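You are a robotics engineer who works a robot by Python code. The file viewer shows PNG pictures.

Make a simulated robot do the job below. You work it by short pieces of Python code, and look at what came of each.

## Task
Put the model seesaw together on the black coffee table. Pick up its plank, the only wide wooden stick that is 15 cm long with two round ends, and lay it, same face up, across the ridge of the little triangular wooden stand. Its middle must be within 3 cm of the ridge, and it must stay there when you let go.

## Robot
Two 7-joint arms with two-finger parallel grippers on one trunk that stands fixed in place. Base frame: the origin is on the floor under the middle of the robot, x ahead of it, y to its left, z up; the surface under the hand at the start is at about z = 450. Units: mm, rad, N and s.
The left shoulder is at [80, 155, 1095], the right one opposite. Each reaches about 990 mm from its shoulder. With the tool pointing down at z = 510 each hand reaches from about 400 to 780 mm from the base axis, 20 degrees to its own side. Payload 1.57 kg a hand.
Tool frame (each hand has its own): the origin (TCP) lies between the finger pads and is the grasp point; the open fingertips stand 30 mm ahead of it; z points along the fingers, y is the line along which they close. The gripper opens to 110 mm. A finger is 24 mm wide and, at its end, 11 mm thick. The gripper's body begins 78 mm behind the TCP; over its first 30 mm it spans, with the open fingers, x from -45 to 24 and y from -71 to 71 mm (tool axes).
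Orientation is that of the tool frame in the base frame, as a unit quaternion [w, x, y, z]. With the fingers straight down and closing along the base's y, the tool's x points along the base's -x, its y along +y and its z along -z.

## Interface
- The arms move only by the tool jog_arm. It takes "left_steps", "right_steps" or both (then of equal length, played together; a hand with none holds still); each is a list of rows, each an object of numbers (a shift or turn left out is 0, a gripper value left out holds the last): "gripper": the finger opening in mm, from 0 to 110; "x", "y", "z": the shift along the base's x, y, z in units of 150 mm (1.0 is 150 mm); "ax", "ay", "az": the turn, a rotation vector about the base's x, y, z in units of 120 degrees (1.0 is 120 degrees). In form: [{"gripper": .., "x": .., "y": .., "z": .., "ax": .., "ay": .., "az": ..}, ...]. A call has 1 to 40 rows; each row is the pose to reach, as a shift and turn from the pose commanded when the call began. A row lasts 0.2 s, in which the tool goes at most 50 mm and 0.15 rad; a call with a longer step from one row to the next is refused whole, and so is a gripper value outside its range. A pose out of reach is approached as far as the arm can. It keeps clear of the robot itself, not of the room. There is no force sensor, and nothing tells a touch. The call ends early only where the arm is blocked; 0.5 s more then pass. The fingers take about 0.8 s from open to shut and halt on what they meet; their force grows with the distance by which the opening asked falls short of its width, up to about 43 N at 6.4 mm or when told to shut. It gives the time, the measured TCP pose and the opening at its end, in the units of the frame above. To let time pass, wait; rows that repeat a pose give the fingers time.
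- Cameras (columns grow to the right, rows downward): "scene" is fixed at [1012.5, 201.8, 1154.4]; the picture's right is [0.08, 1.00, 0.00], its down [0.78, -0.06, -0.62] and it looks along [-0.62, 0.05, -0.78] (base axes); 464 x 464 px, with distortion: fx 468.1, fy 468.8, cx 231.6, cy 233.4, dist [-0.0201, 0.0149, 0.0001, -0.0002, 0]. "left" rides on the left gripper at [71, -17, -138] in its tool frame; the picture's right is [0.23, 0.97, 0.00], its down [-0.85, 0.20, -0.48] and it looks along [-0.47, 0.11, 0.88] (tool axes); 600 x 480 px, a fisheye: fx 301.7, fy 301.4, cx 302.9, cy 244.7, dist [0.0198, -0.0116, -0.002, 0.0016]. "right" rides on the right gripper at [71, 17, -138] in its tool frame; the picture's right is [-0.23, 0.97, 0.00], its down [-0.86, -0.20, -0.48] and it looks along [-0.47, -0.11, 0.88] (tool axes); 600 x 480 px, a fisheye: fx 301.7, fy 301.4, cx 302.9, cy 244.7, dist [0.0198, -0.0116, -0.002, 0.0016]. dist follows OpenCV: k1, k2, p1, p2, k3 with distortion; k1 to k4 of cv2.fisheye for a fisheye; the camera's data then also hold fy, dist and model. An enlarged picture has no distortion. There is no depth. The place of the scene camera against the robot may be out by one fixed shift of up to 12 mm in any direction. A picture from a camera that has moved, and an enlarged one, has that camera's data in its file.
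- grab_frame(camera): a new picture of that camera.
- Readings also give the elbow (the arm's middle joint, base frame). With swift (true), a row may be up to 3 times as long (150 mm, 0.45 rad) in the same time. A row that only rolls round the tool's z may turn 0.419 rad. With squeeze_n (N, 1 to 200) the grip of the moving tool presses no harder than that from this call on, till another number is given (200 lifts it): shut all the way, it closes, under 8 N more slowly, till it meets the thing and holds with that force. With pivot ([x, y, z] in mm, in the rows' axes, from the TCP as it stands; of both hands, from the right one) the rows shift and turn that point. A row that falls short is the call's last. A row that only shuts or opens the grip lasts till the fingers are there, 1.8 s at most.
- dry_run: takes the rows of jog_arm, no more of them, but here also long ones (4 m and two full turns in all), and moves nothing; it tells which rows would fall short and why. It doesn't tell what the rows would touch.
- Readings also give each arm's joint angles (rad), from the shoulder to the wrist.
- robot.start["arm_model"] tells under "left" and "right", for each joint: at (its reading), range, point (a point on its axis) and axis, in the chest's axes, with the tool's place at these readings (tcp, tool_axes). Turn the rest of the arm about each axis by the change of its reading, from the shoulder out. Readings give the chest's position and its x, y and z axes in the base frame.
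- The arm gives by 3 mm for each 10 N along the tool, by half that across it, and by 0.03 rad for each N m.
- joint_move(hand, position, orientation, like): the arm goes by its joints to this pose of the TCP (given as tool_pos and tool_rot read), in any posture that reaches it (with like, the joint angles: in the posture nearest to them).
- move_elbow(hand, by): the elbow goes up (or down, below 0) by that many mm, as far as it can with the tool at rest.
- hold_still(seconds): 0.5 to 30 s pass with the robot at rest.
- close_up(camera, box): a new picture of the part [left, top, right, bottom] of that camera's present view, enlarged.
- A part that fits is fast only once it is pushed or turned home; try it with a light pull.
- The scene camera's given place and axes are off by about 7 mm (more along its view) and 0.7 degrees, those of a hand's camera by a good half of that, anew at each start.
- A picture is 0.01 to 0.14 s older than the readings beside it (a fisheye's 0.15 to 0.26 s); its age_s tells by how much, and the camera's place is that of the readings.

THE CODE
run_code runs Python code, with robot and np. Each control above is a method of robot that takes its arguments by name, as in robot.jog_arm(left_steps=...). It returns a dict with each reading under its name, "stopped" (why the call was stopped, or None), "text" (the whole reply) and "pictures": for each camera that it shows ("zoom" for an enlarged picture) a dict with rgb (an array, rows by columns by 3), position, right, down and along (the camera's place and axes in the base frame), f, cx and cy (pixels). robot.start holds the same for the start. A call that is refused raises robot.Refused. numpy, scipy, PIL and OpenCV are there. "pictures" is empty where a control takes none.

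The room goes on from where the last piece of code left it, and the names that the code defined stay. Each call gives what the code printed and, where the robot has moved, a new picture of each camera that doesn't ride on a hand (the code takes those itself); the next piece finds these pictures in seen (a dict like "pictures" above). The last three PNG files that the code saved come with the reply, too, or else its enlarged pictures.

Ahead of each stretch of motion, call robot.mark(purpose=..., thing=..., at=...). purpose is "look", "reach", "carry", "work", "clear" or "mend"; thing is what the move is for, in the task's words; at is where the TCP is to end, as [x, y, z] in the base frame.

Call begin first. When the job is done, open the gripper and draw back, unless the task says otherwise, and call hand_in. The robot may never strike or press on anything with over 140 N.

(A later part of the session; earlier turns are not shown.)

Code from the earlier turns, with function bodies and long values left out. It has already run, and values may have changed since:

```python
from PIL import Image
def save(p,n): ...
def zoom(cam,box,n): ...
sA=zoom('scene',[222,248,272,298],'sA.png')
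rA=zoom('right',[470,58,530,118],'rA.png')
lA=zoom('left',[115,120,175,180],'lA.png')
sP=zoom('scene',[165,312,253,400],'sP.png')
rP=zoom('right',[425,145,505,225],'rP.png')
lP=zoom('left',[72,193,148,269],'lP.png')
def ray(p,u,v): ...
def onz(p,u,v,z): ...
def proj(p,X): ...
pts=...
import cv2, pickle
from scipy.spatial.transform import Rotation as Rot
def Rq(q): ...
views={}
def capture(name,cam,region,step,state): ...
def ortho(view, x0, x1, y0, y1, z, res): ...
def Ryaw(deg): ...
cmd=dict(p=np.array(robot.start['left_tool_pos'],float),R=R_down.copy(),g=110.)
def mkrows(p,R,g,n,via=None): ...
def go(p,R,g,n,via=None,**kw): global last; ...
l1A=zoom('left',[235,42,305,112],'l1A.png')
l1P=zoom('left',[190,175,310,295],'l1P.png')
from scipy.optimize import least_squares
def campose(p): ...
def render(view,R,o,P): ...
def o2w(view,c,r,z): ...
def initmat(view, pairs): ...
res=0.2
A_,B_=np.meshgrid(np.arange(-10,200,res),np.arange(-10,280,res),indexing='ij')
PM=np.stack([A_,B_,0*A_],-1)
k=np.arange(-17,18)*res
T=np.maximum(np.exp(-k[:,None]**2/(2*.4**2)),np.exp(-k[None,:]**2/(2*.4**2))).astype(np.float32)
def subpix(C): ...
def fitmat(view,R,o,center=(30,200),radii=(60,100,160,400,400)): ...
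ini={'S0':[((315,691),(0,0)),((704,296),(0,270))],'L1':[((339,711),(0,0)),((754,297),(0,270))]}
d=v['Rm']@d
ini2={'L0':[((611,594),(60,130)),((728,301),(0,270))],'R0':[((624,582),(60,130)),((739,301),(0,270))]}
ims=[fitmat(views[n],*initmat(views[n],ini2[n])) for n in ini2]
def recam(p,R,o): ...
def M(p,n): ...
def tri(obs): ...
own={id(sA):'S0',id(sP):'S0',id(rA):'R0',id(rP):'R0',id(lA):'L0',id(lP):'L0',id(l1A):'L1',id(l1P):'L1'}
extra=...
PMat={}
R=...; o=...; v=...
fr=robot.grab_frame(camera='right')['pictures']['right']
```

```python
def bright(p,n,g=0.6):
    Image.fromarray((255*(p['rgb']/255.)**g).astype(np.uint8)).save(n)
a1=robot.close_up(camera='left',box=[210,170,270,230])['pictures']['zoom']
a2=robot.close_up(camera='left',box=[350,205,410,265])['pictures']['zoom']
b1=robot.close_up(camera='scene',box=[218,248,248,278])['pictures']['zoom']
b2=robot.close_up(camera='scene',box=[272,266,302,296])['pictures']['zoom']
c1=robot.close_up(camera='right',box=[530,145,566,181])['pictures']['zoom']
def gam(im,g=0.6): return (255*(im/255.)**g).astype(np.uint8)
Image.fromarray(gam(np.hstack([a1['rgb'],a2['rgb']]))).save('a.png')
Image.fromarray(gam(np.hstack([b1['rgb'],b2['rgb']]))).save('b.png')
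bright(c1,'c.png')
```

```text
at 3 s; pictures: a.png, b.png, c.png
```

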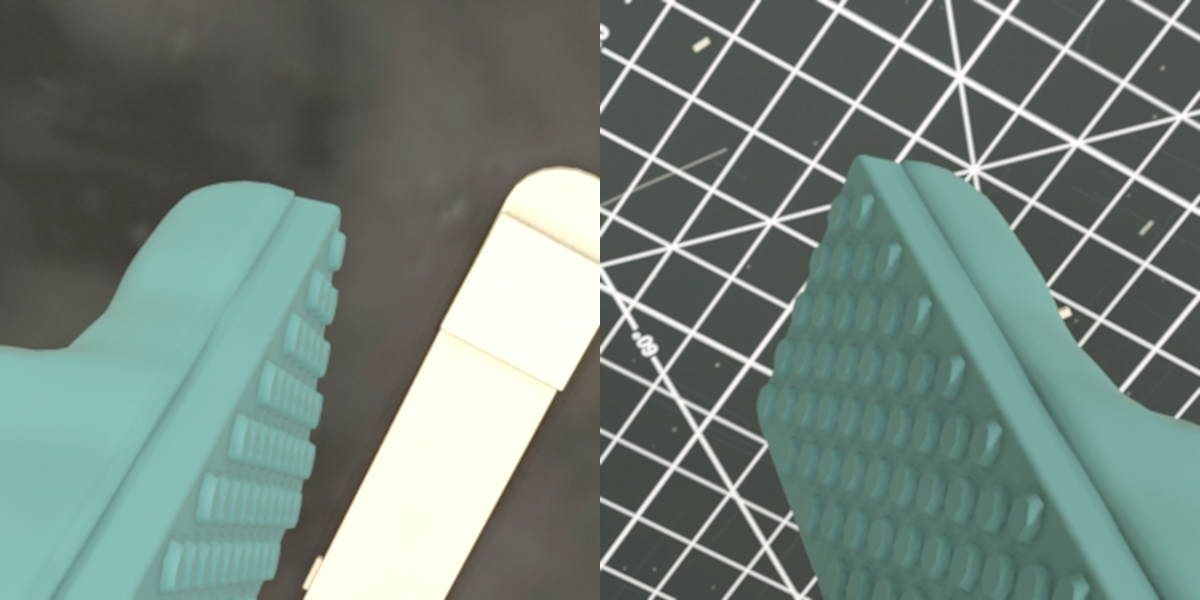

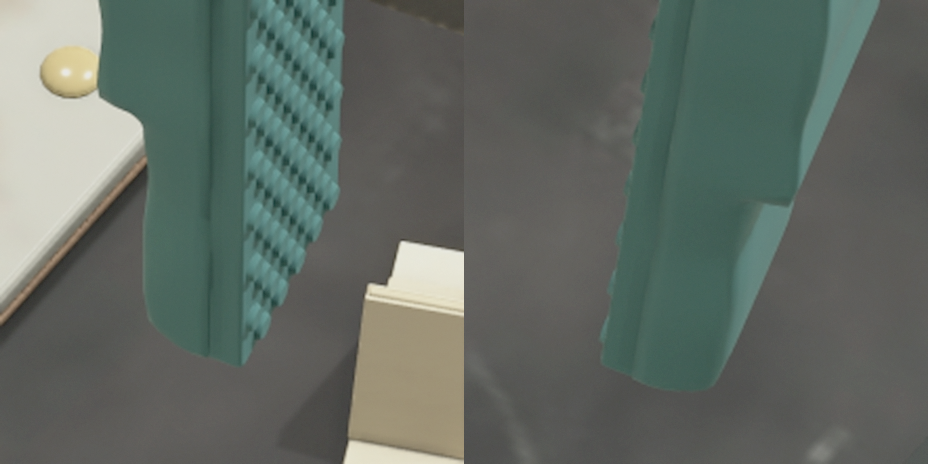

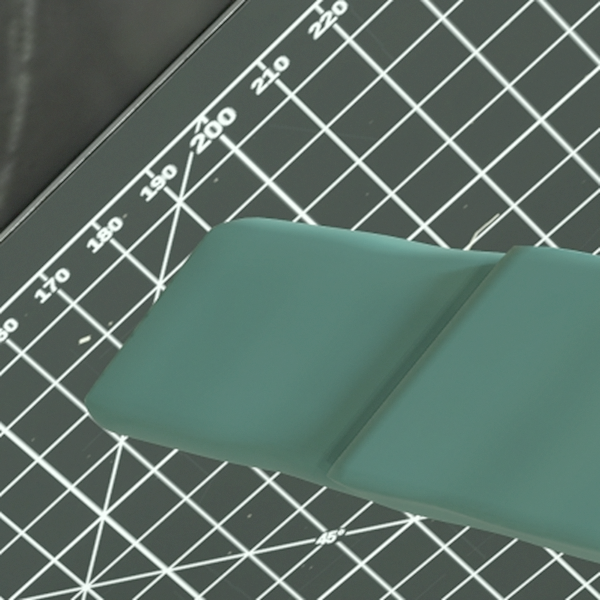

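```python
s=views['L1']['state'];Rt=Rq(s['left_tool_rot'])
Rz=lambda d:Rot.from_euler('z',d,degrees=True).as_matrix()
obs=[(M(a1,'L1'),338,206,1,-1),(M(a2,'L1'),262,156,1,1),(M(a2,'L1'),160,405,-1,1),(M(b1,'S0'),243,366,-1,-1),(M(b2,'S0'),138,364,-1,1)]
def f(x):
    R=Rz(-x[5])@Rt;r=[]
    for p,u,v,sx,sy in obs:
        X=x[:3]+R@np.array([sx*x[3],sy*x[4]/2,0]);o,d=ray(p,u,v);e=(X-o)-d*((X-o)@d);r+=list(e)
    return np.r_[r,(x[5]-45.1)*0.5]
r=least_squares(f,[-30,130,125,11,72,45.1]);print(r.x.round(2),r.fun.round(2))
tipM=r.x[:3]
print('mat top z in base',s['left_tool_pos'][2]-30-tipM[2])
Rm=Rz(-r.x[5])@Rt
print('camera in tool frame',Rm.T@(views['L1']['om']-tipM)+[0,0,30])
print('cam axes in tool',Rm.T@views['L1']['Rm'])
print(proj(M(c1,'R0'),tipM+Rm@[-r.x[3],-r.x[4]/2,0]),proj(M(c1,'R0'),tipM+Rm@[r.x[3],-r.x[4]/2,0]))
for n in ['L0','L1']:
    v=views[n];s=v['state'];R=Rq(s['left_tool_rot']);print(n,s['left_tool_pos'],v['om'])
```

```text
[-44.96 133.52 126.67  11.28  76.08  45.2 ] [ 0.12  0.12 -0.05 -0.26 -0.16 -0.08  0.14 -0.02  0.07 -0.13 -0.1   0.
  0.13  0.15  0.05  0.05]
mat top z in base 453.9264525057573
camera in tool frame [  67.12971502  -19.3818829  -127.24781163]
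cam axes in tool [[ 0.23068406 -0.8531252  -0.46793404]
 [ 0.97300497  0.19889349  0.11705857]
 [-0.00679658 -0.48230569  0.87597661]]
[139.19147346 422.06583172] [282.15480754 235.39619388]
L0 [500.6, 503.1, 727.2] [-51.0747098  415.34478769 400.31641931]
L1 [636.9, 289.6, 610.6] [-81.27034589 192.84312444 284.06407604]
at 3 s; pictures: none, as the robot has not moved
```

```python
camT=Rm.T@(views['L1']['om']-tipM)   # camera relative to tip centre, tool axes
camR=Rm.T@views['L1']['Rm']
for uv in [(267,292),(261,311),(252,323),(246,342)]: print('cleat',onz(M(l1P,'L1'),*uv,-1.7).round(1))
for uv in [(207,356),(192,370),(183,382),(168,397)]: print('cleat',onz(M(rP,'R0'),*uv,-1.7).round(1))
YM=45.2
tipM1=tipM.copy()
def m2c(Xm,ref_m,ref_c): return ref_c+Rz(YM)@(np.array(Xm)-ref_m)
graspM=np.array([-59.5,8.0,-3.0])
tgt=m2c(graspM+[0,0,14],tipM,cmd['p']);print(tgt)
robot.mark(purpose='reach',thing='plank',at=[float(tgt[0]),float(tgt[1]),float(tgt[2]-14)])
go(tgt,Ryaw(-44.8),40,9,via=[[tgt[0],tgt[1],565]])
f=robot.grab_frame(camera='left')['pictures']['left']; save(f,'l.png')
f=robot.grab_frame(camera='right')['pictures']['right']; save(f,'r.png')
```

```text
cleat [-70.2  37.1  -1.7]
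cleat [-69.4  32.   -1.7]
cleat [-70.   28.2  -1.7]
cleat [-69.3  23.   -1.7]
cleat [-69.6  36.7  -1.7]
cleat [-70.1  32.   -1.7]
cleat [-69.6  28.4  -1.7]
cleat [-69.9  23.4  -1.7]
[713.82356416 191.23616998 494.32645251]
time: 5.5
left_tool_pos: [714.8, 189.2, 494.4]
left_tool_rot: [-0.002, 0.38, 0.925, -0.002]
left_gripper_width: 40.0
left_joint angles: [0.349, 1.831, 0.651, 0.644, -1.11, 0.876, -0.485]
left_elbow: [436.0, 240.4, 950.8]
right_tool_pos: [590.7, 0.1, 693.8]
right_tool_rot: [-0.001, 0.001, 1.0, 0.0]
right_gripper_width: 109.8
right_joint angles: [-0.363, 1.127, -0.159, 1.679, -0.028, 0.382, 0.318]
right_elbow: [428.5, -51.3, 1245.4]
left joints allow a turn about the tool's z of: [2.443, -3.665]
chest position: [85.1, -0.0, 1093.7]
chest axes: [[1.0, 0.0, -0.0042], [0.0, 1.0, -0.0007], [0.0042, 0.0007, 1.0]]
at 6 s; pictures: scene, l.png, r.png
```

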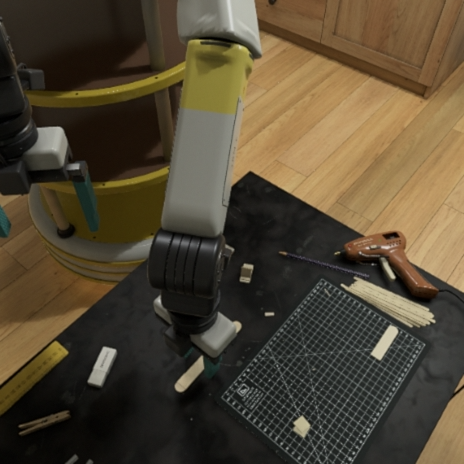

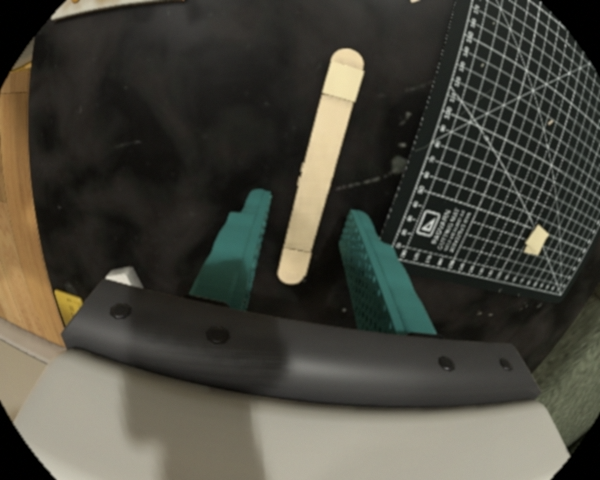

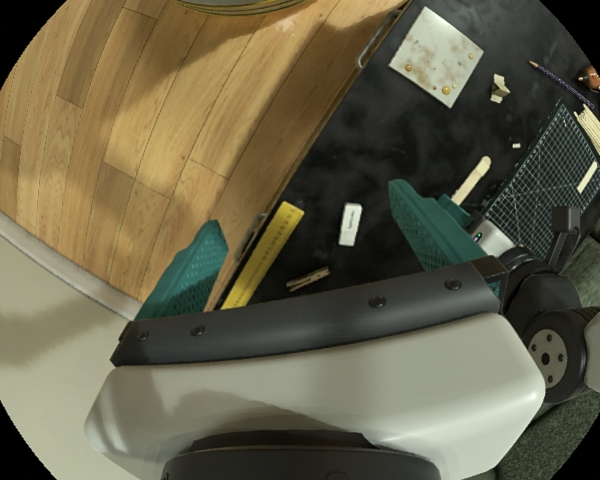

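```python
capture('L2','left',(390,20,590,290),100,last)
v=views['L2'];R,o=campose(v['full'])
Rt=Rq(last['left_tool_rot']);Rm=Rz(-YM)@Rt
fitmat(v,Rm@camR,graspM+[0,0,14]+Rm@camT,center=(30,60),radii=(50,80,160,400,400))
Rtool=v['Rm']@camR.T;tipM2=v['om']-Rtool@camT
print('tip',tipM2.round(2),'tool axes\n',Rtool.round(4),'\n reading',Rm.round(4))
a1=robot.close_up(camera='left',box=[240,150,380,260])['pictures']['zoom'];bright(a1,'a.png',0.7)
b1=robot.close_up(camera='scene',box=[170,342,230,402])['pictures']['zoom'];bright(b1,'b.png',0.6)
print(a1['rgb'].shape)
for sx in(1,-1):
  for sy in(-1,1):
    X=tipM2+Rtool@[sx*11.28,sy*21,0];print(sx,sy,proj(M(a1,'L2'),X).round(1),proj(M(b1,'S0'),X).round(1))
```

```text
315 rms 0.026 o [-79.36  75.2  168.03]
tip [-60.5    8.6   10.49] tool axes
 [[-0.0019  1.     -0.0042]
 [ 1.      0.0019  0.0031]
 [ 0.0031 -0.0041 -1.    ]] 
 reading [[-0.0023  1.     -0.0052]
 [ 1.      0.0023  0.0022]
 [ 0.0022 -0.0052 -1.    ]]
(600, 600, 3)
1 -1 [151.8 257.6] [193.2  48.3]
1 1 [453.3 324.7] [345.5 171.9]
-1 -1 [122.2 406.4] [118.7 127.2]
-1 1 [406.7 465.5] [271.6 254.5]
at 6 s; pictures: a.png, b.png
```

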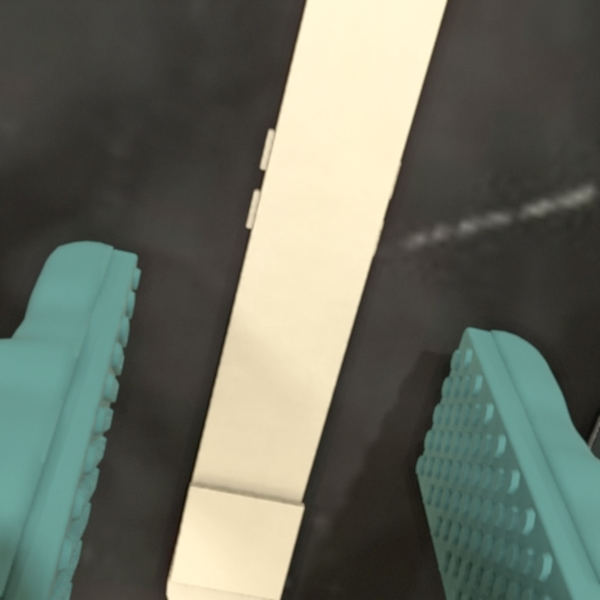

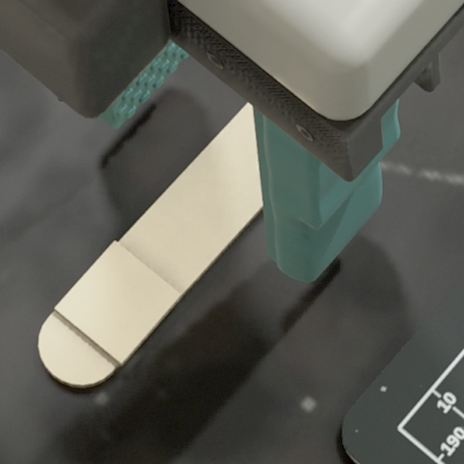

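```python
obs=[(M(a1,'L2'),137,254,1,-1),(M(a1,'L2'),468,327,1,1),(M(a1,'L2'),419,468,-1,1),(M(b1,'S0'),116,130,-1,-1),(M(b1,'S0'),275,262,-1,1)]
def f(x):
    R=Rtool;r=[]
    for p,u,v,sx,sy in obs:
        X=x[:3]+R@np.array([sx*x[3],sy*x[4]/2,0]);o,d=ray(p,u,v);e=(X-o)-d*((X-o)@d);r+=list(e)
    return np.array(r)
r=least_squares(f,[-60,8,10,11,46]);print(r.x.round(2),r.fun.round(2))
l2P=zoom('left',[290,35,400,145],'l2P.png')
l2Q=zoom('left',[255,225,325,295],'l2Q.png')
s2=zoom('scene',[170,368,200,398],'s2.png')
# table height from specks seen by several cameras
for zz in (-3.5,-3,-2.5):
    pass
def plane_z(c,half,names,zs):
    a,b=np.meshgrid(np.arange(c[0]-half,c[0]+half,.2),np.arange(c[1]-half,c[1]+half,.2),indexing='ij');out=[]
    for z in zs:
        P=np.stack([a,b,0*a+z],-1);ims=[]
        for n in names:
            g=cv2.cvtColor(render(views[n],views[n]['Rm'],views[n]['om'],P),cv2.COLOR_RGB2GRAY).astype(np.float32)
            g=cv2.GaussianBlur(g,(0,0),2)-cv2.GaussianBlur(g,(0,0),10);ims.append((g-g.mean())/g.std())
        out.append((ims[0]*ims[1]).mean())
    return zs[int(np.argmax(out))].round(2),round(float(max(out)),2)
zs=np.arange(-5,-1,.1)
for names in (['S0','L1'],['S0','R0'],['R0','L1']):
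    print(names,plane_z((-28,45),12,names,zs),plane_z((-75,170),15,names,zs))
```

```text
[-60.16   8.26   9.63  11.42  45.14] [ 0.8   0.06 -0.04 -0.37 -0.06 -0.08 -0.19 -0.06 -0.02 -0.8   0.01  0.29
  0.56  0.05 -0.15]
l2P.png 3.81 times; it has an f, cx and cy of its own (600, 600, 3) {'position': array([652.9, 227.9, 632. ]), 'right': array([ 0.5239,  0.8518, -0.0038]), 'down': array([ 0.7497, -0.4591,  0.4767]), 'along': array([ 0.4042, -0.2526, -0.8791]), 'f': 1150.8, 'cx': 99.1, 'cy': 994.2, 'age_s': 0.247}
l2Q.png 7.42 times; it has an f, cx and cy of its own (600, 600, 3) {'position': array([652.9, 227.9, 632. ]), 'right': array([ 0.5239,  0.8518, -0.0038]), 'down': array([ 0.7497, -0.4591,  0.4767]), 'along': array([ 0.4042, -0.2526, -0.8791]), 'f': 2238.2, 'cx': 397.3, 'cy': 183.8, 'age_s': 0.247}
s2.png 15.39 times; it has an f, cx and cy of its own (464, 464, 3) {'position': array([1012.5,  201.8, 1154.4]), 'right': array([0.083 , 0.9965, 0.    ]), 'down': array([ 0.7782, -0.0648, -0.6247]), 'along': array([-0.6225,  0.0519, -0.7809]), 'f': 7204.5, 'cx': 950.5, 'cy': -2071.8, 'age_s': 0.034}
['S0', 'L1'] (np.float64(-3.0), 0.96) (np.float64(-3.0), 0.92)
['S0', 'R0'] (np.float64(-3.1), 0.97) (np.float64(-3.0), 0.94)
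['R0', 'L1'] (np.float64(-3.0), 0.99) (np.float64(-2.9), 0.96)
at 6 s; pictures: l2P.png, l2Q.png, s2.png
```

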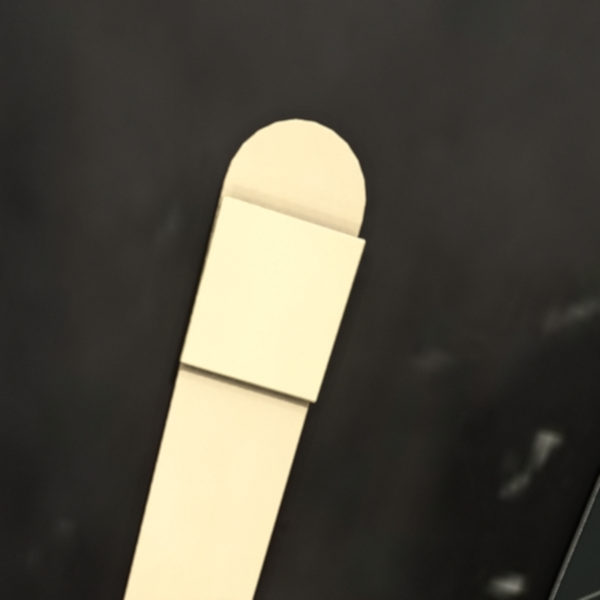

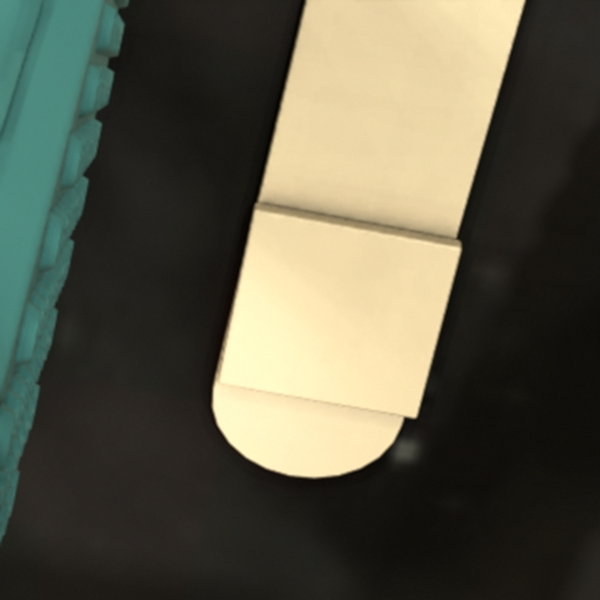

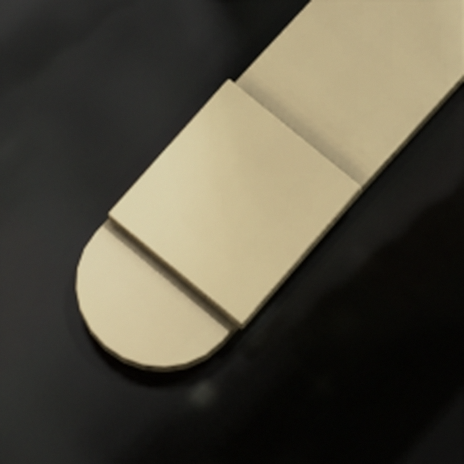

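```python
tgt=cmd['p']+Rz(YM)@np.array([0.8,-0.3,-13.0])
robot.mark(purpose='reach',thing='plank',at=[float(t) for t in tgt])
go(tgt,cmd['R'],30,4)
def locate(name,guess_tip,region=(390,20,590,290),center=(30,60)):
    capture(name,'left',region,100,last)
    v=views[name];Rm=Rz(-YM)@Rq(last['left_tool_rot'])
    fitmat(v,Rm@camR,np.array(guess_tip)+Rm@camT,center=center,radii=(50,80,160,400,400))
    Rtool=v['Rm']@camR.T;tip=v['om']-Rtool@camT
    v.update(Rtool=Rtool,tip=tip)
    print('tip',tip.round(2),'tool axes\n',Rtool.round(4))
    return v
v=locate('L3',[-59.6,8.2,-2.6])
a1=robot.close_up(camera='left',box=[250,150,370,260])['pictures']['zoom'];bright(a1,'a.png',0.7)
b1=robot.close_up(camera='scene',box=[170,342,230,402])['pictures']['zoom'];bright(b1,'b.png',0.6)
```

```text
time: 7.7
left_tool_pos: [716.4, 190.8, 479.8]
left_tool_rot: [-0.001, 0.379, 0.925, 0.0]
left_gripper_width: 30.4
left_joint angles: [0.321, 1.892, 0.668, 0.525, -1.087, 0.892, -0.55]
left_elbow: [434.1, 218.8, 928.0]
right_tool_pos: [590.7, 0.1, 693.8]
right_tool_rot: [0.0, 0.001, 1.0, 0.0]
right_gripper_width: 109.8
right_joint angles: [-0.363, 1.127, -0.159, 1.679, -0.028, 0.384, 0.318]
right_elbow: [428.5, -51.3, 1245.4]
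left joints allow a turn about the tool's z of: [2.443, -3.665]
chest position: [84.9, -0.0, 1093.8]
chest axes: [[1.0, 0.0, -0.004], [0.0, 1.0, -0.0006], [0.004, 0.0006, 1.0]]
288 rms 0.025 o [-76.9  75.6 154.1]
tip [-57.48   8.63  -3.21] tool axes
 [[ 4.e-04  1.e+00  4.e-04]
 [ 1.e+00 -4.e-04  1.e-03]
 [ 1.e-03  4.e-04 -1.e+00]]
at 8 s; pictures: scene, a.png, b.png
```

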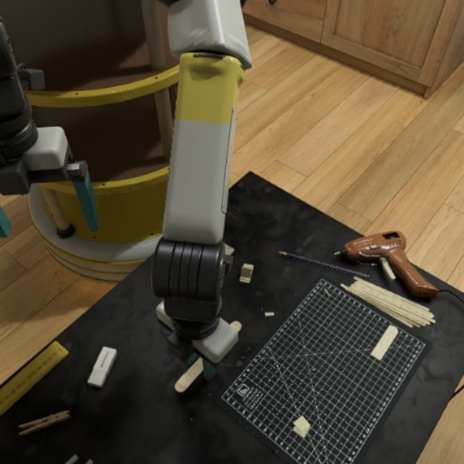

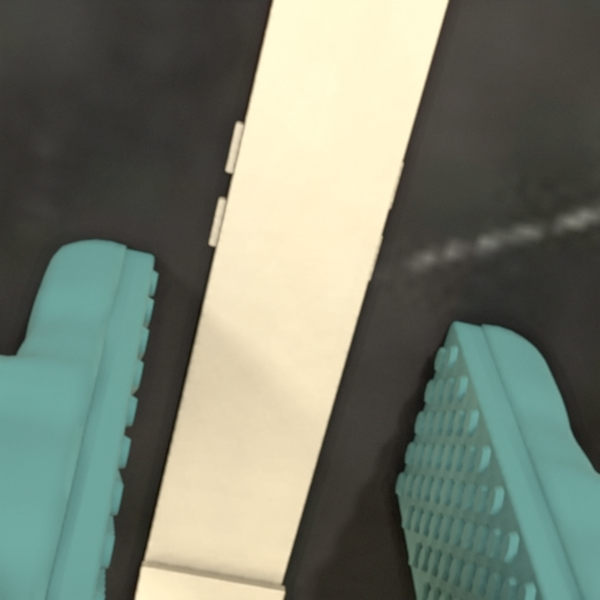

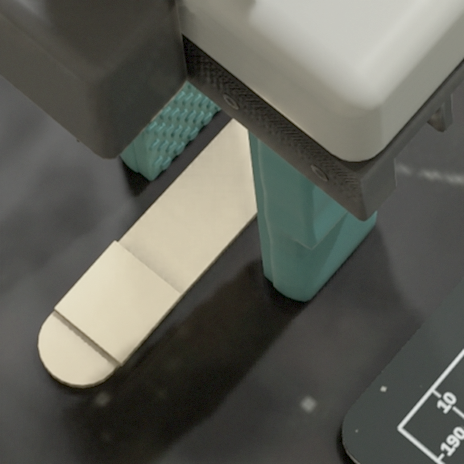

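```python
last=robot.jog_arm(left_steps=[dict(gripper=0)],squeeze_n=18);cmd['g']=0
print(last['text'])
a1=robot.close_up(camera='left',box=[250,150,370,260])['pictures']['zoom'];bright(a1,'a.png',0.7)
b1=robot.close_up(camera='scene',box=[170,342,230,402])['pictures']['zoom'];bright(b1,'b.png',0.6)
```

```text
time: 8.8
left_tool_pos: [716.8, 190.8, 479.8]
left_tool_rot: [-0.001, 0.379, 0.926, 0.0]
left_gripper_width: 16.7
left_joint angles: [0.319, 1.895, 0.67, 0.515, -1.084, 0.897, -0.555]
left_elbow: [429.7, 220.7, 928.7]
right_tool_pos: [590.7, 0.1, 693.8]
right_tool_rot: [0.0, 0.001, 1.0, 0.0]
right_gripper_width: 109.8
right_joint angles: [-0.363, 1.127, -0.159, 1.679, -0.028, 0.384, 0.318]
right_elbow: [428.5, -51.3, 1245.4]
left joints allow a turn about the tool's z of: [2.443, -3.665]
chest position: [84.9, -0.0, 1093.8]
chest axes: [[1.0, 0.0, -0.004], [0.0, 1.0, -0.0006], [0.004, 0.0006, 1.0]]
at 9 s; pictures: scene, a.png, b.png
```

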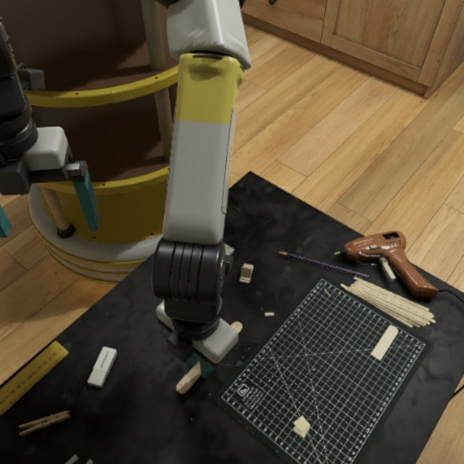

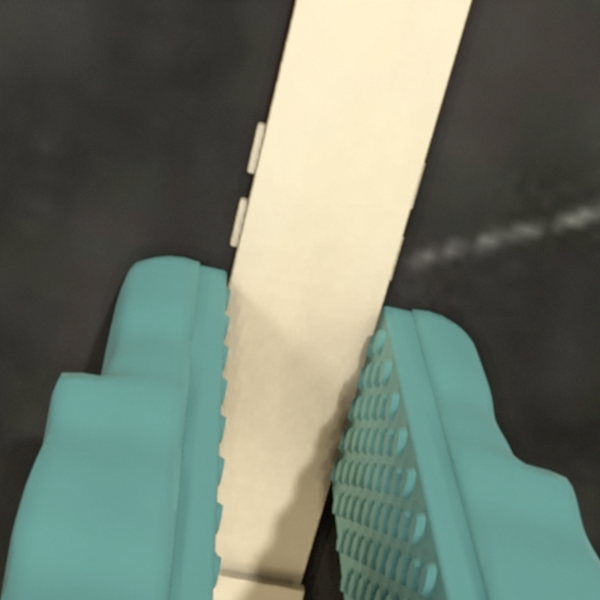

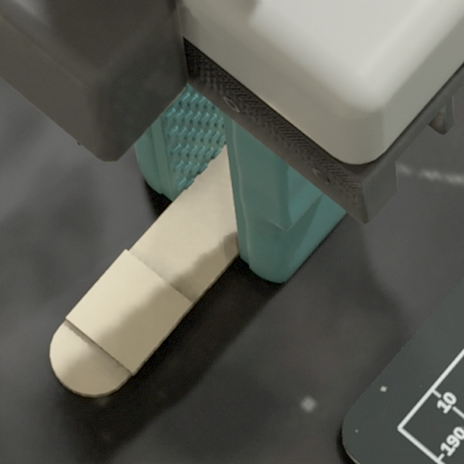

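```python
ridgeM=(PMat['ridge-']+PMat['ridge+'])/2
ang=117.7;ex=np.array([np.cos(np.radians(ang)),np.sin(np.radians(ang)),0])
hov=ridgeM-21.5*ex+[0,0,8]
t1=m2c(hov,tipM1,np.array([635,290,610.]));t2=m2c(hov,views['L3']['tip'],cmd['p']);print(t1,t2)
tgt=(t1+t2)/2
Rn=Ryaw(-44.8+27.7)
via=[cmd['p']+[0,0,65],tgt+[0,0,45]]
print(robot.dry_run(left_steps=mkrows(tgt,Rn,None,13,via))['text'])
robot.mark(purpose='carry',thing='plank',at=[float(tgt[0]),float(tgt[1]),float(tgt[2]-9.5)])
go(tgt,Rn,None,13,via=via)
f=robot.grab_frame(camera='left')['pictures']['left']; save(f,'l.png')
f=robot.grab_frame(camera='right')['pictures']['right']; save(f,'r.png')
```

```text
[566.2460312  276.3049013  508.52645251] [566.04241568 274.78473733 509.73190094]
every row is in reach
time: 12.3
left_tool_pos: [566.4, 276.8, 508.1]
left_tool_rot: [0.001, 0.148, 0.989, -0.001]
left_gripper_width: 16.6
left_joint angles: [0.597, 1.485, 0.344, 1.463, -1.384, 0.48, 0.456]
left_elbow: [415.2, 365.6, 1058.6]
right_tool_pos: [590.7, 0.3, 693.8]
right_tool_rot: [0.0, 0.001, 1.0, 0.0]
right_gripper_width: 109.8
right_joint angles: [-0.363, 1.127, -0.159, 1.679, -0.028, 0.384, 0.316]
right_elbow: [428.5, -51.3, 1245.4]
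left joints allow a turn about the tool's z of: [3.316, -4.538]
chest position: [84.8, 0.4, 1093.8]
chest axes: [[1.0, 0.0, -0.0039], [0.0, 1.0, -0.001], [0.0039, 0.001, 1.0]]
at 12 s; pictures: scene, l.png, r.png
```

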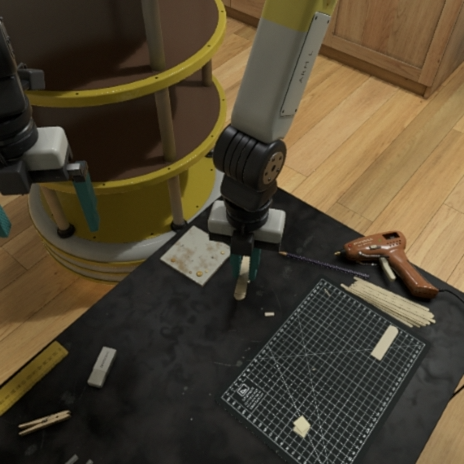

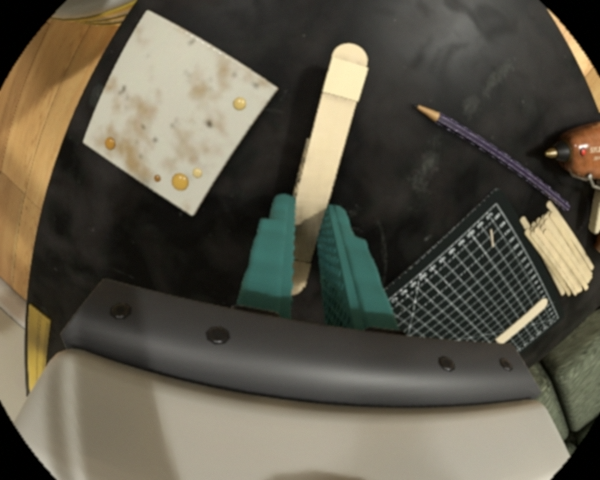

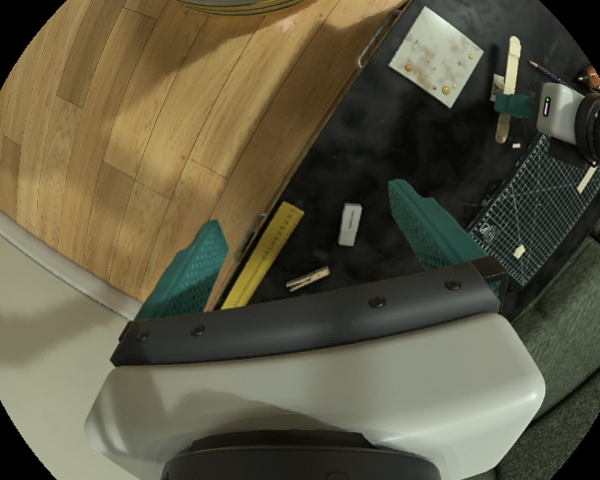

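```python
v=locate('L4',hov,region=(390,185,570,340),center=(30,200))
print('wanted',hov,ex)
capture('R4','right',(460,110,600,290),100,last)
fitmat(views['R4'],views['R0']['Rm'],views['R0']['om'],center=(60,100),radii=(160,400,400))
r4=zoom('right',[480,65,530,115],'r4.png')
a4=robot.close_up(camera='left',box=[275,125,365,215])['pictures']['zoom'];bright(a4,'a.png',0.8)
s4=robot.close_up(camera='scene',box=[218,252,268,302])['pictures']['zoom'];bright(s4,'b.png',0.7)
```

```text
137 rms 0.022 o [-152.46  225.46  182.04]
tip [-103.92  174.6    24.99] tool axes
 [[-4.659e-01  8.849e-01  8.000e-04]
 [ 8.849e-01  4.659e-01 -3.100e-03]
 [-3.100e-03 -8.000e-04 -1.000e+00]]
wanted [-103.12589602  172.65903705   25.2       ] [-0.46484205  0.88539363  0.        ]
306 rms 0.017 o [-322.5    27.37  386.62]
r4.png 5.09 times; it has an f, cx and cy of its own (600, 600, 3) {'position': array([518.9,  16. , 831.7]), 'right': array([ 0.2269,  0.9739, -0.0026]), 'down': array([ 0.855 , -0.1979,  0.4794]), 'along': array([ 0.4665, -0.111 , -0.8776]), 'f': 1534.8, 'cx': -1091.9, 'cy': 1369.9, 'age_s': 0.24}
at 12 s; pictures: r4.png, a.png, b.png
```

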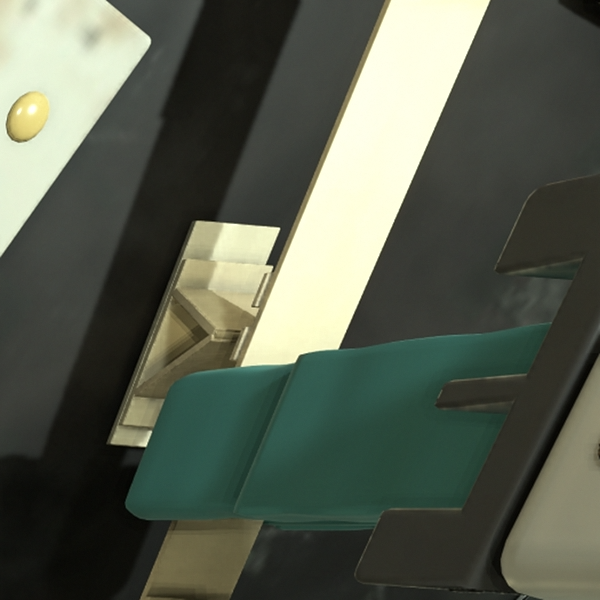

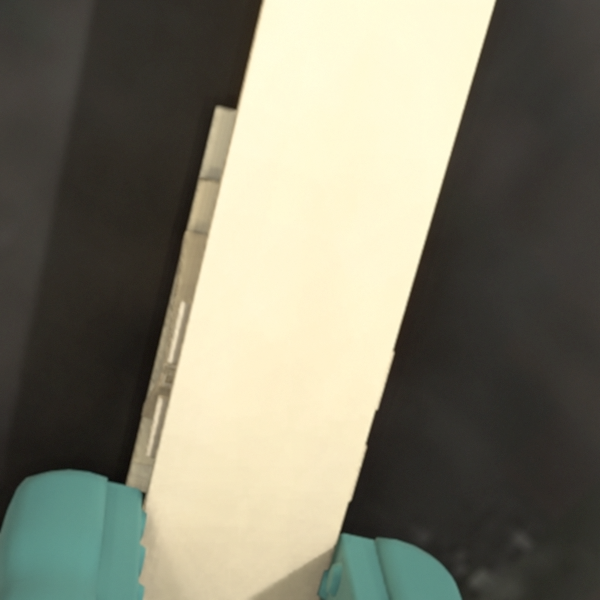

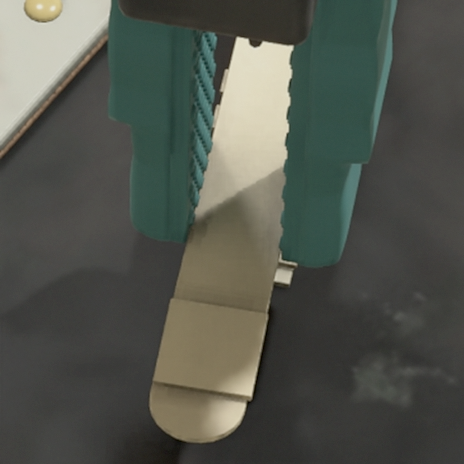

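```python
ey=np.array([ex[1],-ex[0],0])
def rel(X): d=np.array(X)-ridgeM;return np.array([d@ex,d@ey,d[2]]).round(2)
cl=[((182,302),(265,274),(226,69)),((170,362),(253,305),(222,92)),((159,396),(244,327),(219,103)),((148,456),(232,358),(215,128))]
for a,b,c in cl:
    X,e=tri([(M(a4,'L4'),*a),(M(r4,'R4'),*b),(M(s4,'S0'),*c)]);print(rel(X),e)
# side view of the stand's near end face, from the stored right-camera tiles
S,Z=np.meshgrid(np.arange(-12,12,.04),np.arange(14,-12,-.04))
outs=[]
r4b=robot.close_up(camera='right',box=[490,78,516,104])['pictures']['zoom']
for tiles,n,off in (([rA],'R0',-9),([r4b],'R4',-9)):
    P=ridgeM+S[...,None]*ex+off*ey+Z[...,None]*np.array([0,0,1.])
    im=render(dict(tiles=tiles),views[n]['Rm'],views[n]['om'],P).copy()
    cv2.line(im,(300,0),(300,649),(255,0,0),1);cv2.line(im,(0,350),(599,350),(255,0,0),1);outs.append(im)
Image.fromarray(np.hstack(outs)).save('side.png')
S,Y=np.meshgrid(np.arange(-12,12,.04),np.arange(-12,12,.04));outs=[]
for tiles,n in (([l1A],'L1'),([sA],'S0')):
    P=ridgeM+S[...,None]*ex+Y[...,None]*ey
    im=render(dict(tiles=tiles),views[n]['Rm'],views[n]['om'],P).copy();cv2.line(im,(300,0),(300,60),(255,0,0),1);cv2.line(im,(300,540),(300,600),(255,0,0),1);outs.append(im)
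Image.fromarray(np.hstack(outs)).save('top.png')
print(rel(np.mean([PMat[k] for k in PMat if k.startswith('base')],0)))
print('tip',rel(views['L4']['tip']))
```

```text
[ 9.22 -9.8   9.38] [0.34, 0.54, 0.39]
[ 4.08 -9.55  9.12] [0.25, 0.29, 0.23]
[ 0.89 -9.7   9.45] [0.22, 0.62, 0.47]
[-4.48 -9.37  9.07] [0.11, 0.29, 0.26]
[  1.5    0.07 -18.96]
tip [-19.41   0.2    7.79]
at 12 s; pictures: side.png, top.png
```

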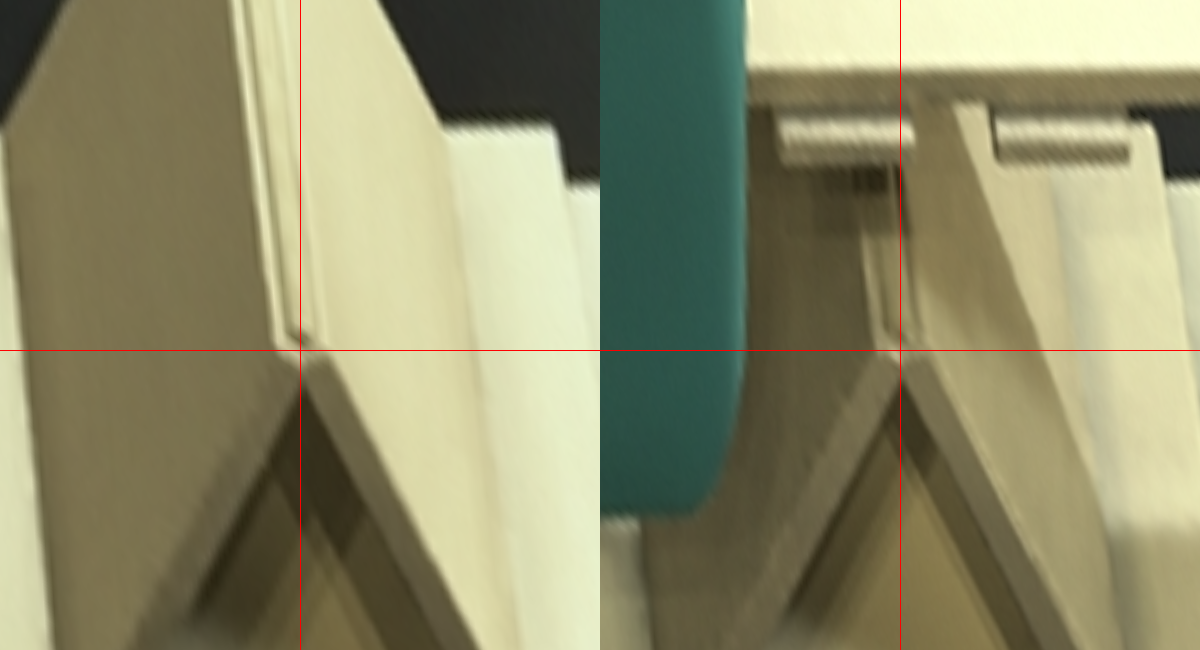

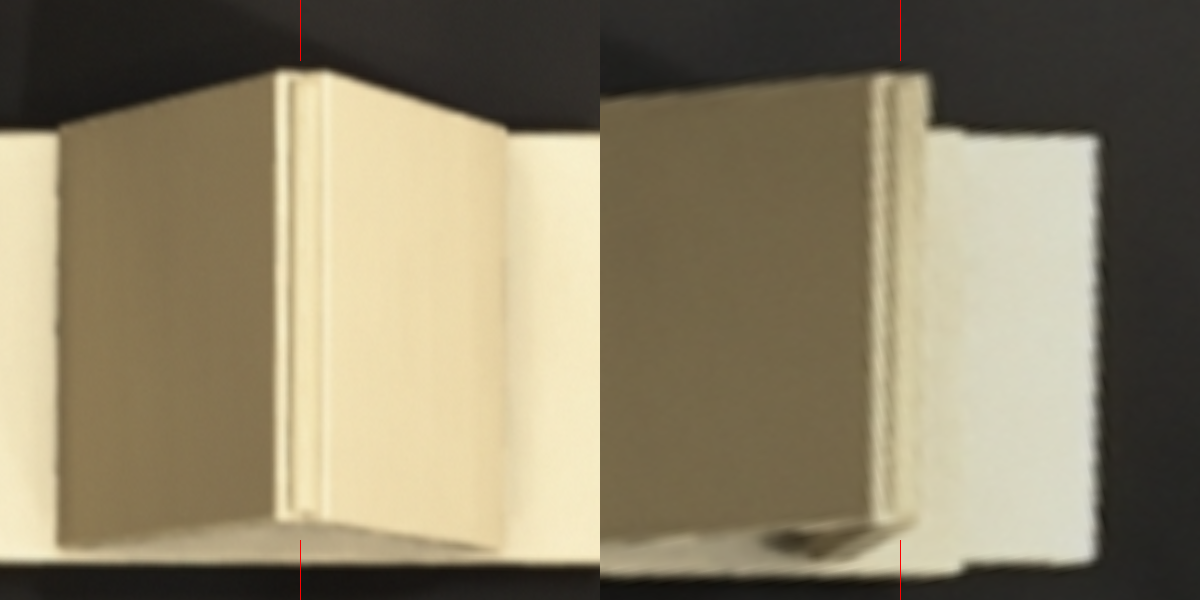

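```python
tgt=cmd['p']+Rz(YM)@(-2.25*ex-0.3*ey+np.array([0,0,-6.0]))
robot.mark(purpose='carry',thing='plank',at=[float(tgt[0]),float(tgt[1]),float(tgt[2]-3)])
go(tgt,cmd['R'],None,4)
def check(tag):
    n='R'+tag
    capture(n,'right',(460,150,560,290),100,last)
    fitmat(views[n],views['R4']['Rm'],views['R4']['om'],center=(60,100),radii=(160,400,400))
    p=robot.close_up(camera='right',box=[486,72,520,106])['pictures']['zoom']
    S,Z=np.meshgrid(np.arange(-16,16,.04),np.arange(12,-12,-.04))
    P=ridgeM+S[...,None]*ex-9.3*ey+Z[...,None]*np.array([0,0,1.])
    im=gam(render(dict(tiles=[p]),views[n]['Rm'],views[n]['om'],P),0.8).copy()
    for a,b in (((400,0),(400,80)),((400,520),(400,599)),((0,300),(60,300)),((740,300),(799,300))): cv2.line(im,a,b,(255,0,0),1)
    Image.fromarray(im).save('side.png')
    return p
r5=check('5')
v=locate('L5',views['L4']['tip']-2.25*ex+[0,0,-6],region=(390,185,570,340),center=(30,200));print(rel(v['tip']))
a5=robot.close_up(camera='left',box=[275,125,365,215])['pictures']['zoom'];bright(a5,'a.png',0.8)
```

```text
time: 13.3
left_tool_pos: [567.0, 274.0, 504.7]
left_tool_rot: [0.001, 0.148, 0.989, -0.001]
left_gripper_width: 16.6
left_joint angles: [0.592, 1.497, 0.342, 1.45, -1.382, 0.48, 0.456]
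left_elbow: [413.5, 359.3, 1056.6]
right_tool_pos: [590.7, 0.3, 693.8]
right_tool_rot: [0.0, 0.001, 1.0, 0.0]
right_gripper_width: 109.8
right_joint angles: [-0.363, 1.127, -0.159, 1.679, -0.028, 0.384, 0.318]
right_elbow: [428.5, -51.3, 1245.4]
left joints allow a turn about the tool's z of: [3.316, -4.363]
chest position: [84.8, 0.4, 1093.8]
chest axes: [[1.0, 0.0, -0.0039], [0.0, 1.0, -0.001], [0.0039, 0.001, 1.0]]
304 rms 0.008 o [-322.65   27.85  386.69]
136 rms 0.021 o [-152.71  223.78  179.17]
tip [-104.21  172.96   22.09] tool axes
 [[-4.658e-01  8.849e-01  5.000e-04]
 [ 8.849e-01  4.658e-01 -2.800e-03]
 [-2.700e-03 -9.000e-04 -1.000e+00]]
[-20.73  -0.82   4.89]
at 13 s; pictures: scene, side.png, a.png
```

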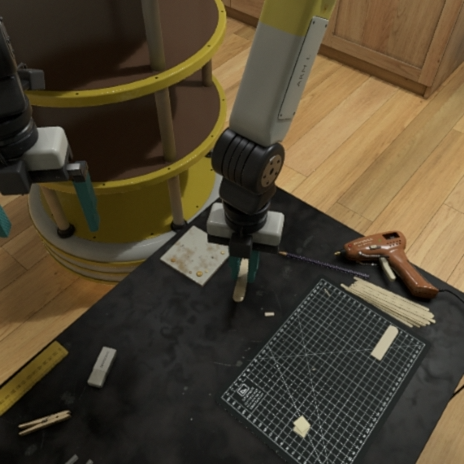

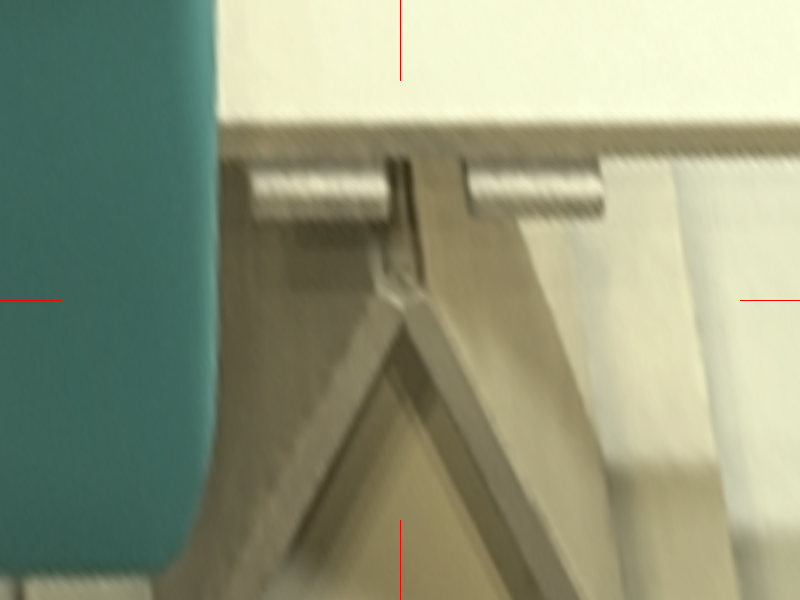

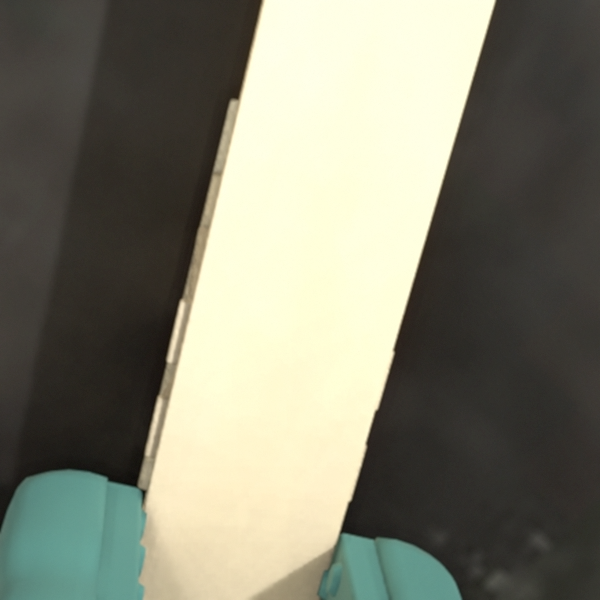

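```python
tgt=cmd['p']+Rz(YM)@(-1.0*ex+0.6*ey+np.array([0,0,-3.8]))
go(tgt,cmd['R'],None,4)
r6=check('6')
v=locate('L6',views['L5']['tip']-1*ex+[0,0,-3.8],region=(390,185,570,340),center=(30,200));print(rel(v['tip']),cmd['p'])
a6=robot.close_up(camera='left',box=[275,125,365,215])['pictures']['zoom'];bright(a6,'a.png',0.8)
```

```text
time: 14.4
left_tool_pos: [568.0, 274.3, 499.6]
left_tool_rot: [0.001, 0.148, 0.989, -0.001]
left_gripper_width: 16.6
left_joint angles: [0.592, 1.511, 0.344, 1.431, -1.375, 0.482, 0.442]
left_elbow: [412.2, 359.7, 1049.5]
right_tool_pos: [590.7, 0.3, 693.8]
right_tool_rot: [0.0, 0.001, 1.0, 0.0]
right_gripper_width: 109.8
right_joint angles: [-0.363, 1.127, -0.159, 1.679, -0.028, 0.384, 0.318]
right_elbow: [428.5, -51.3, 1245.4]
left joints allow a turn about the tool's z of: [3.316, -4.363]
chest position: [84.8, 0.5, 1093.8]
chest axes: [[1.0, 0.0, -0.0039], [0.0, 1.0, -0.0011], [0.0039, 0.0011, 1.0]]
300 rms 0.008 o [-322.7    27.87  386.72]
135 rms 0.021 o [-153.78  222.1   174.26]
tip [-105.33  171.18   17.19] tool axes
 [[-4.656e-01  8.850e-01  3.000e-04]
 [ 8.850e-01  4.656e-01 -3.400e-03]
 [-3.200e-03 -1.400e-03 -1.000e+00]]
[-2.179e+01 -2.640e+00 -1.000e-02] [569.33876283 274.87592616 499.32917672]
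at 14 s; pictures: scene, side.png, a.png
```

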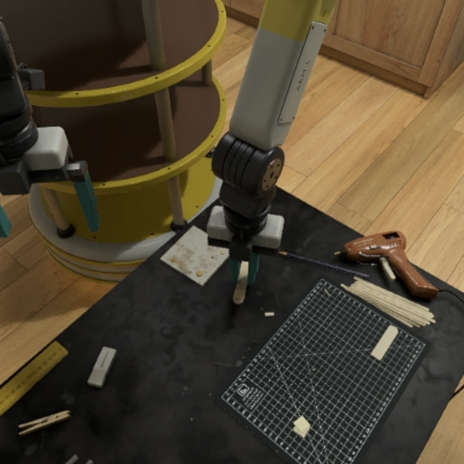

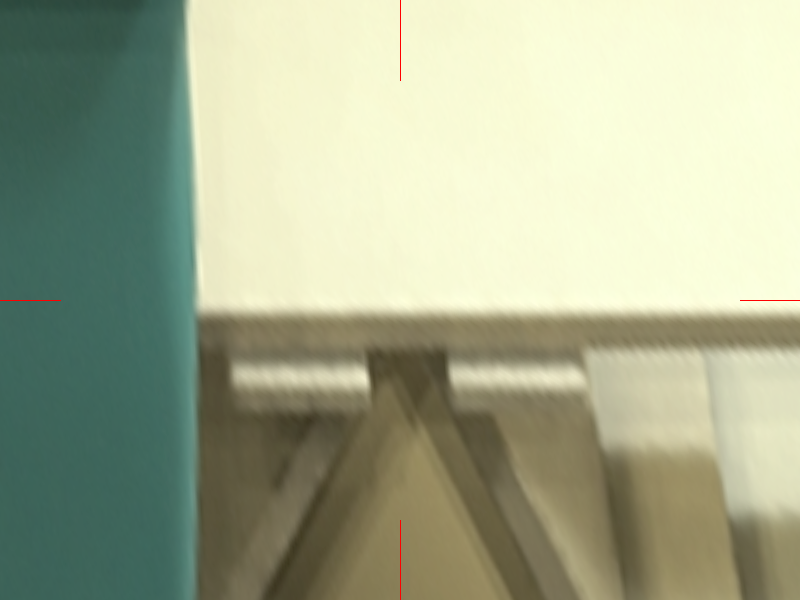

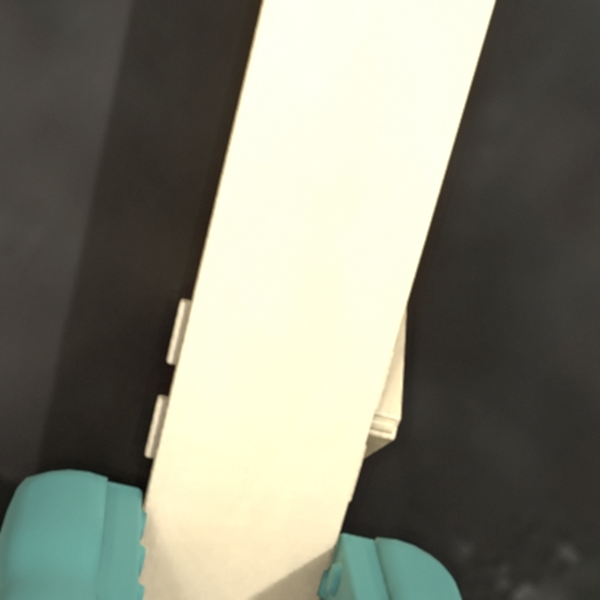

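```python
tgt=cmd['p']+Rz(YM)@(0.0*ex+1.5*ey+np.array([0,0,-1.1]))
go(tgt,cmd['R'],None,3)
r7=check('7')
v=locate('L7',views['L6']['tip']+1.5*ey+[0,0,-1],region=(390,185,570,340),center=(30,200));print(rel(v['tip']),cmd['p'])
a7=robot.close_up(camera='left',box=[275,125,365,215])['pictures']['zoom'];bright(a7,'a.png',0.8)
```

```text
time: 15.4
left_tool_pos: [569.0, 274.4, 499.4]
left_tool_rot: [0.002, 0.148, 0.989, -0.001]
left_gripper_width: 16.6
left_joint angles: [0.595, 1.513, 0.346, 1.426, -1.372, 0.483, 0.435]
left_elbow: [414.8, 362.9, 1046.3]
right_tool_pos: [590.7, 0.3, 693.8]
right_tool_rot: [0.0, 0.001, 1.0, 0.0]
right_gripper_width: 109.8
right_joint angles: [-0.363, 1.127, -0.159, 1.679, -0.028, 0.384, 0.318]
right_elbow: [428.5, -51.3, 1245.4]
left joints allow a turn about the tool's z of: [3.316, -4.363]
chest position: [84.8, 0.4, 1093.8]
chest axes: [[1.0, 0.0, -0.0039], [0.0, 1.0, -0.0011], [0.0039, 0.0011, 1.0]]
299 rms 0.008 o [-322.77   27.86  386.76]
134 rms 0.021 o [-151.66  222.3   173.25]
tip [-103.21  171.36   16.19] tool axes
 [[-4.657e-01  8.849e-01  2.000e-04]
 [ 8.849e-01  4.657e-01 -3.600e-03]
 [-3.300e-03 -1.500e-03 -1.000e+00]]
[-22.61  -0.67  -1.01] [569.77982332 276.30961569 498.22917672]
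at 15 s; pictures: scene, side.png, a.png
```

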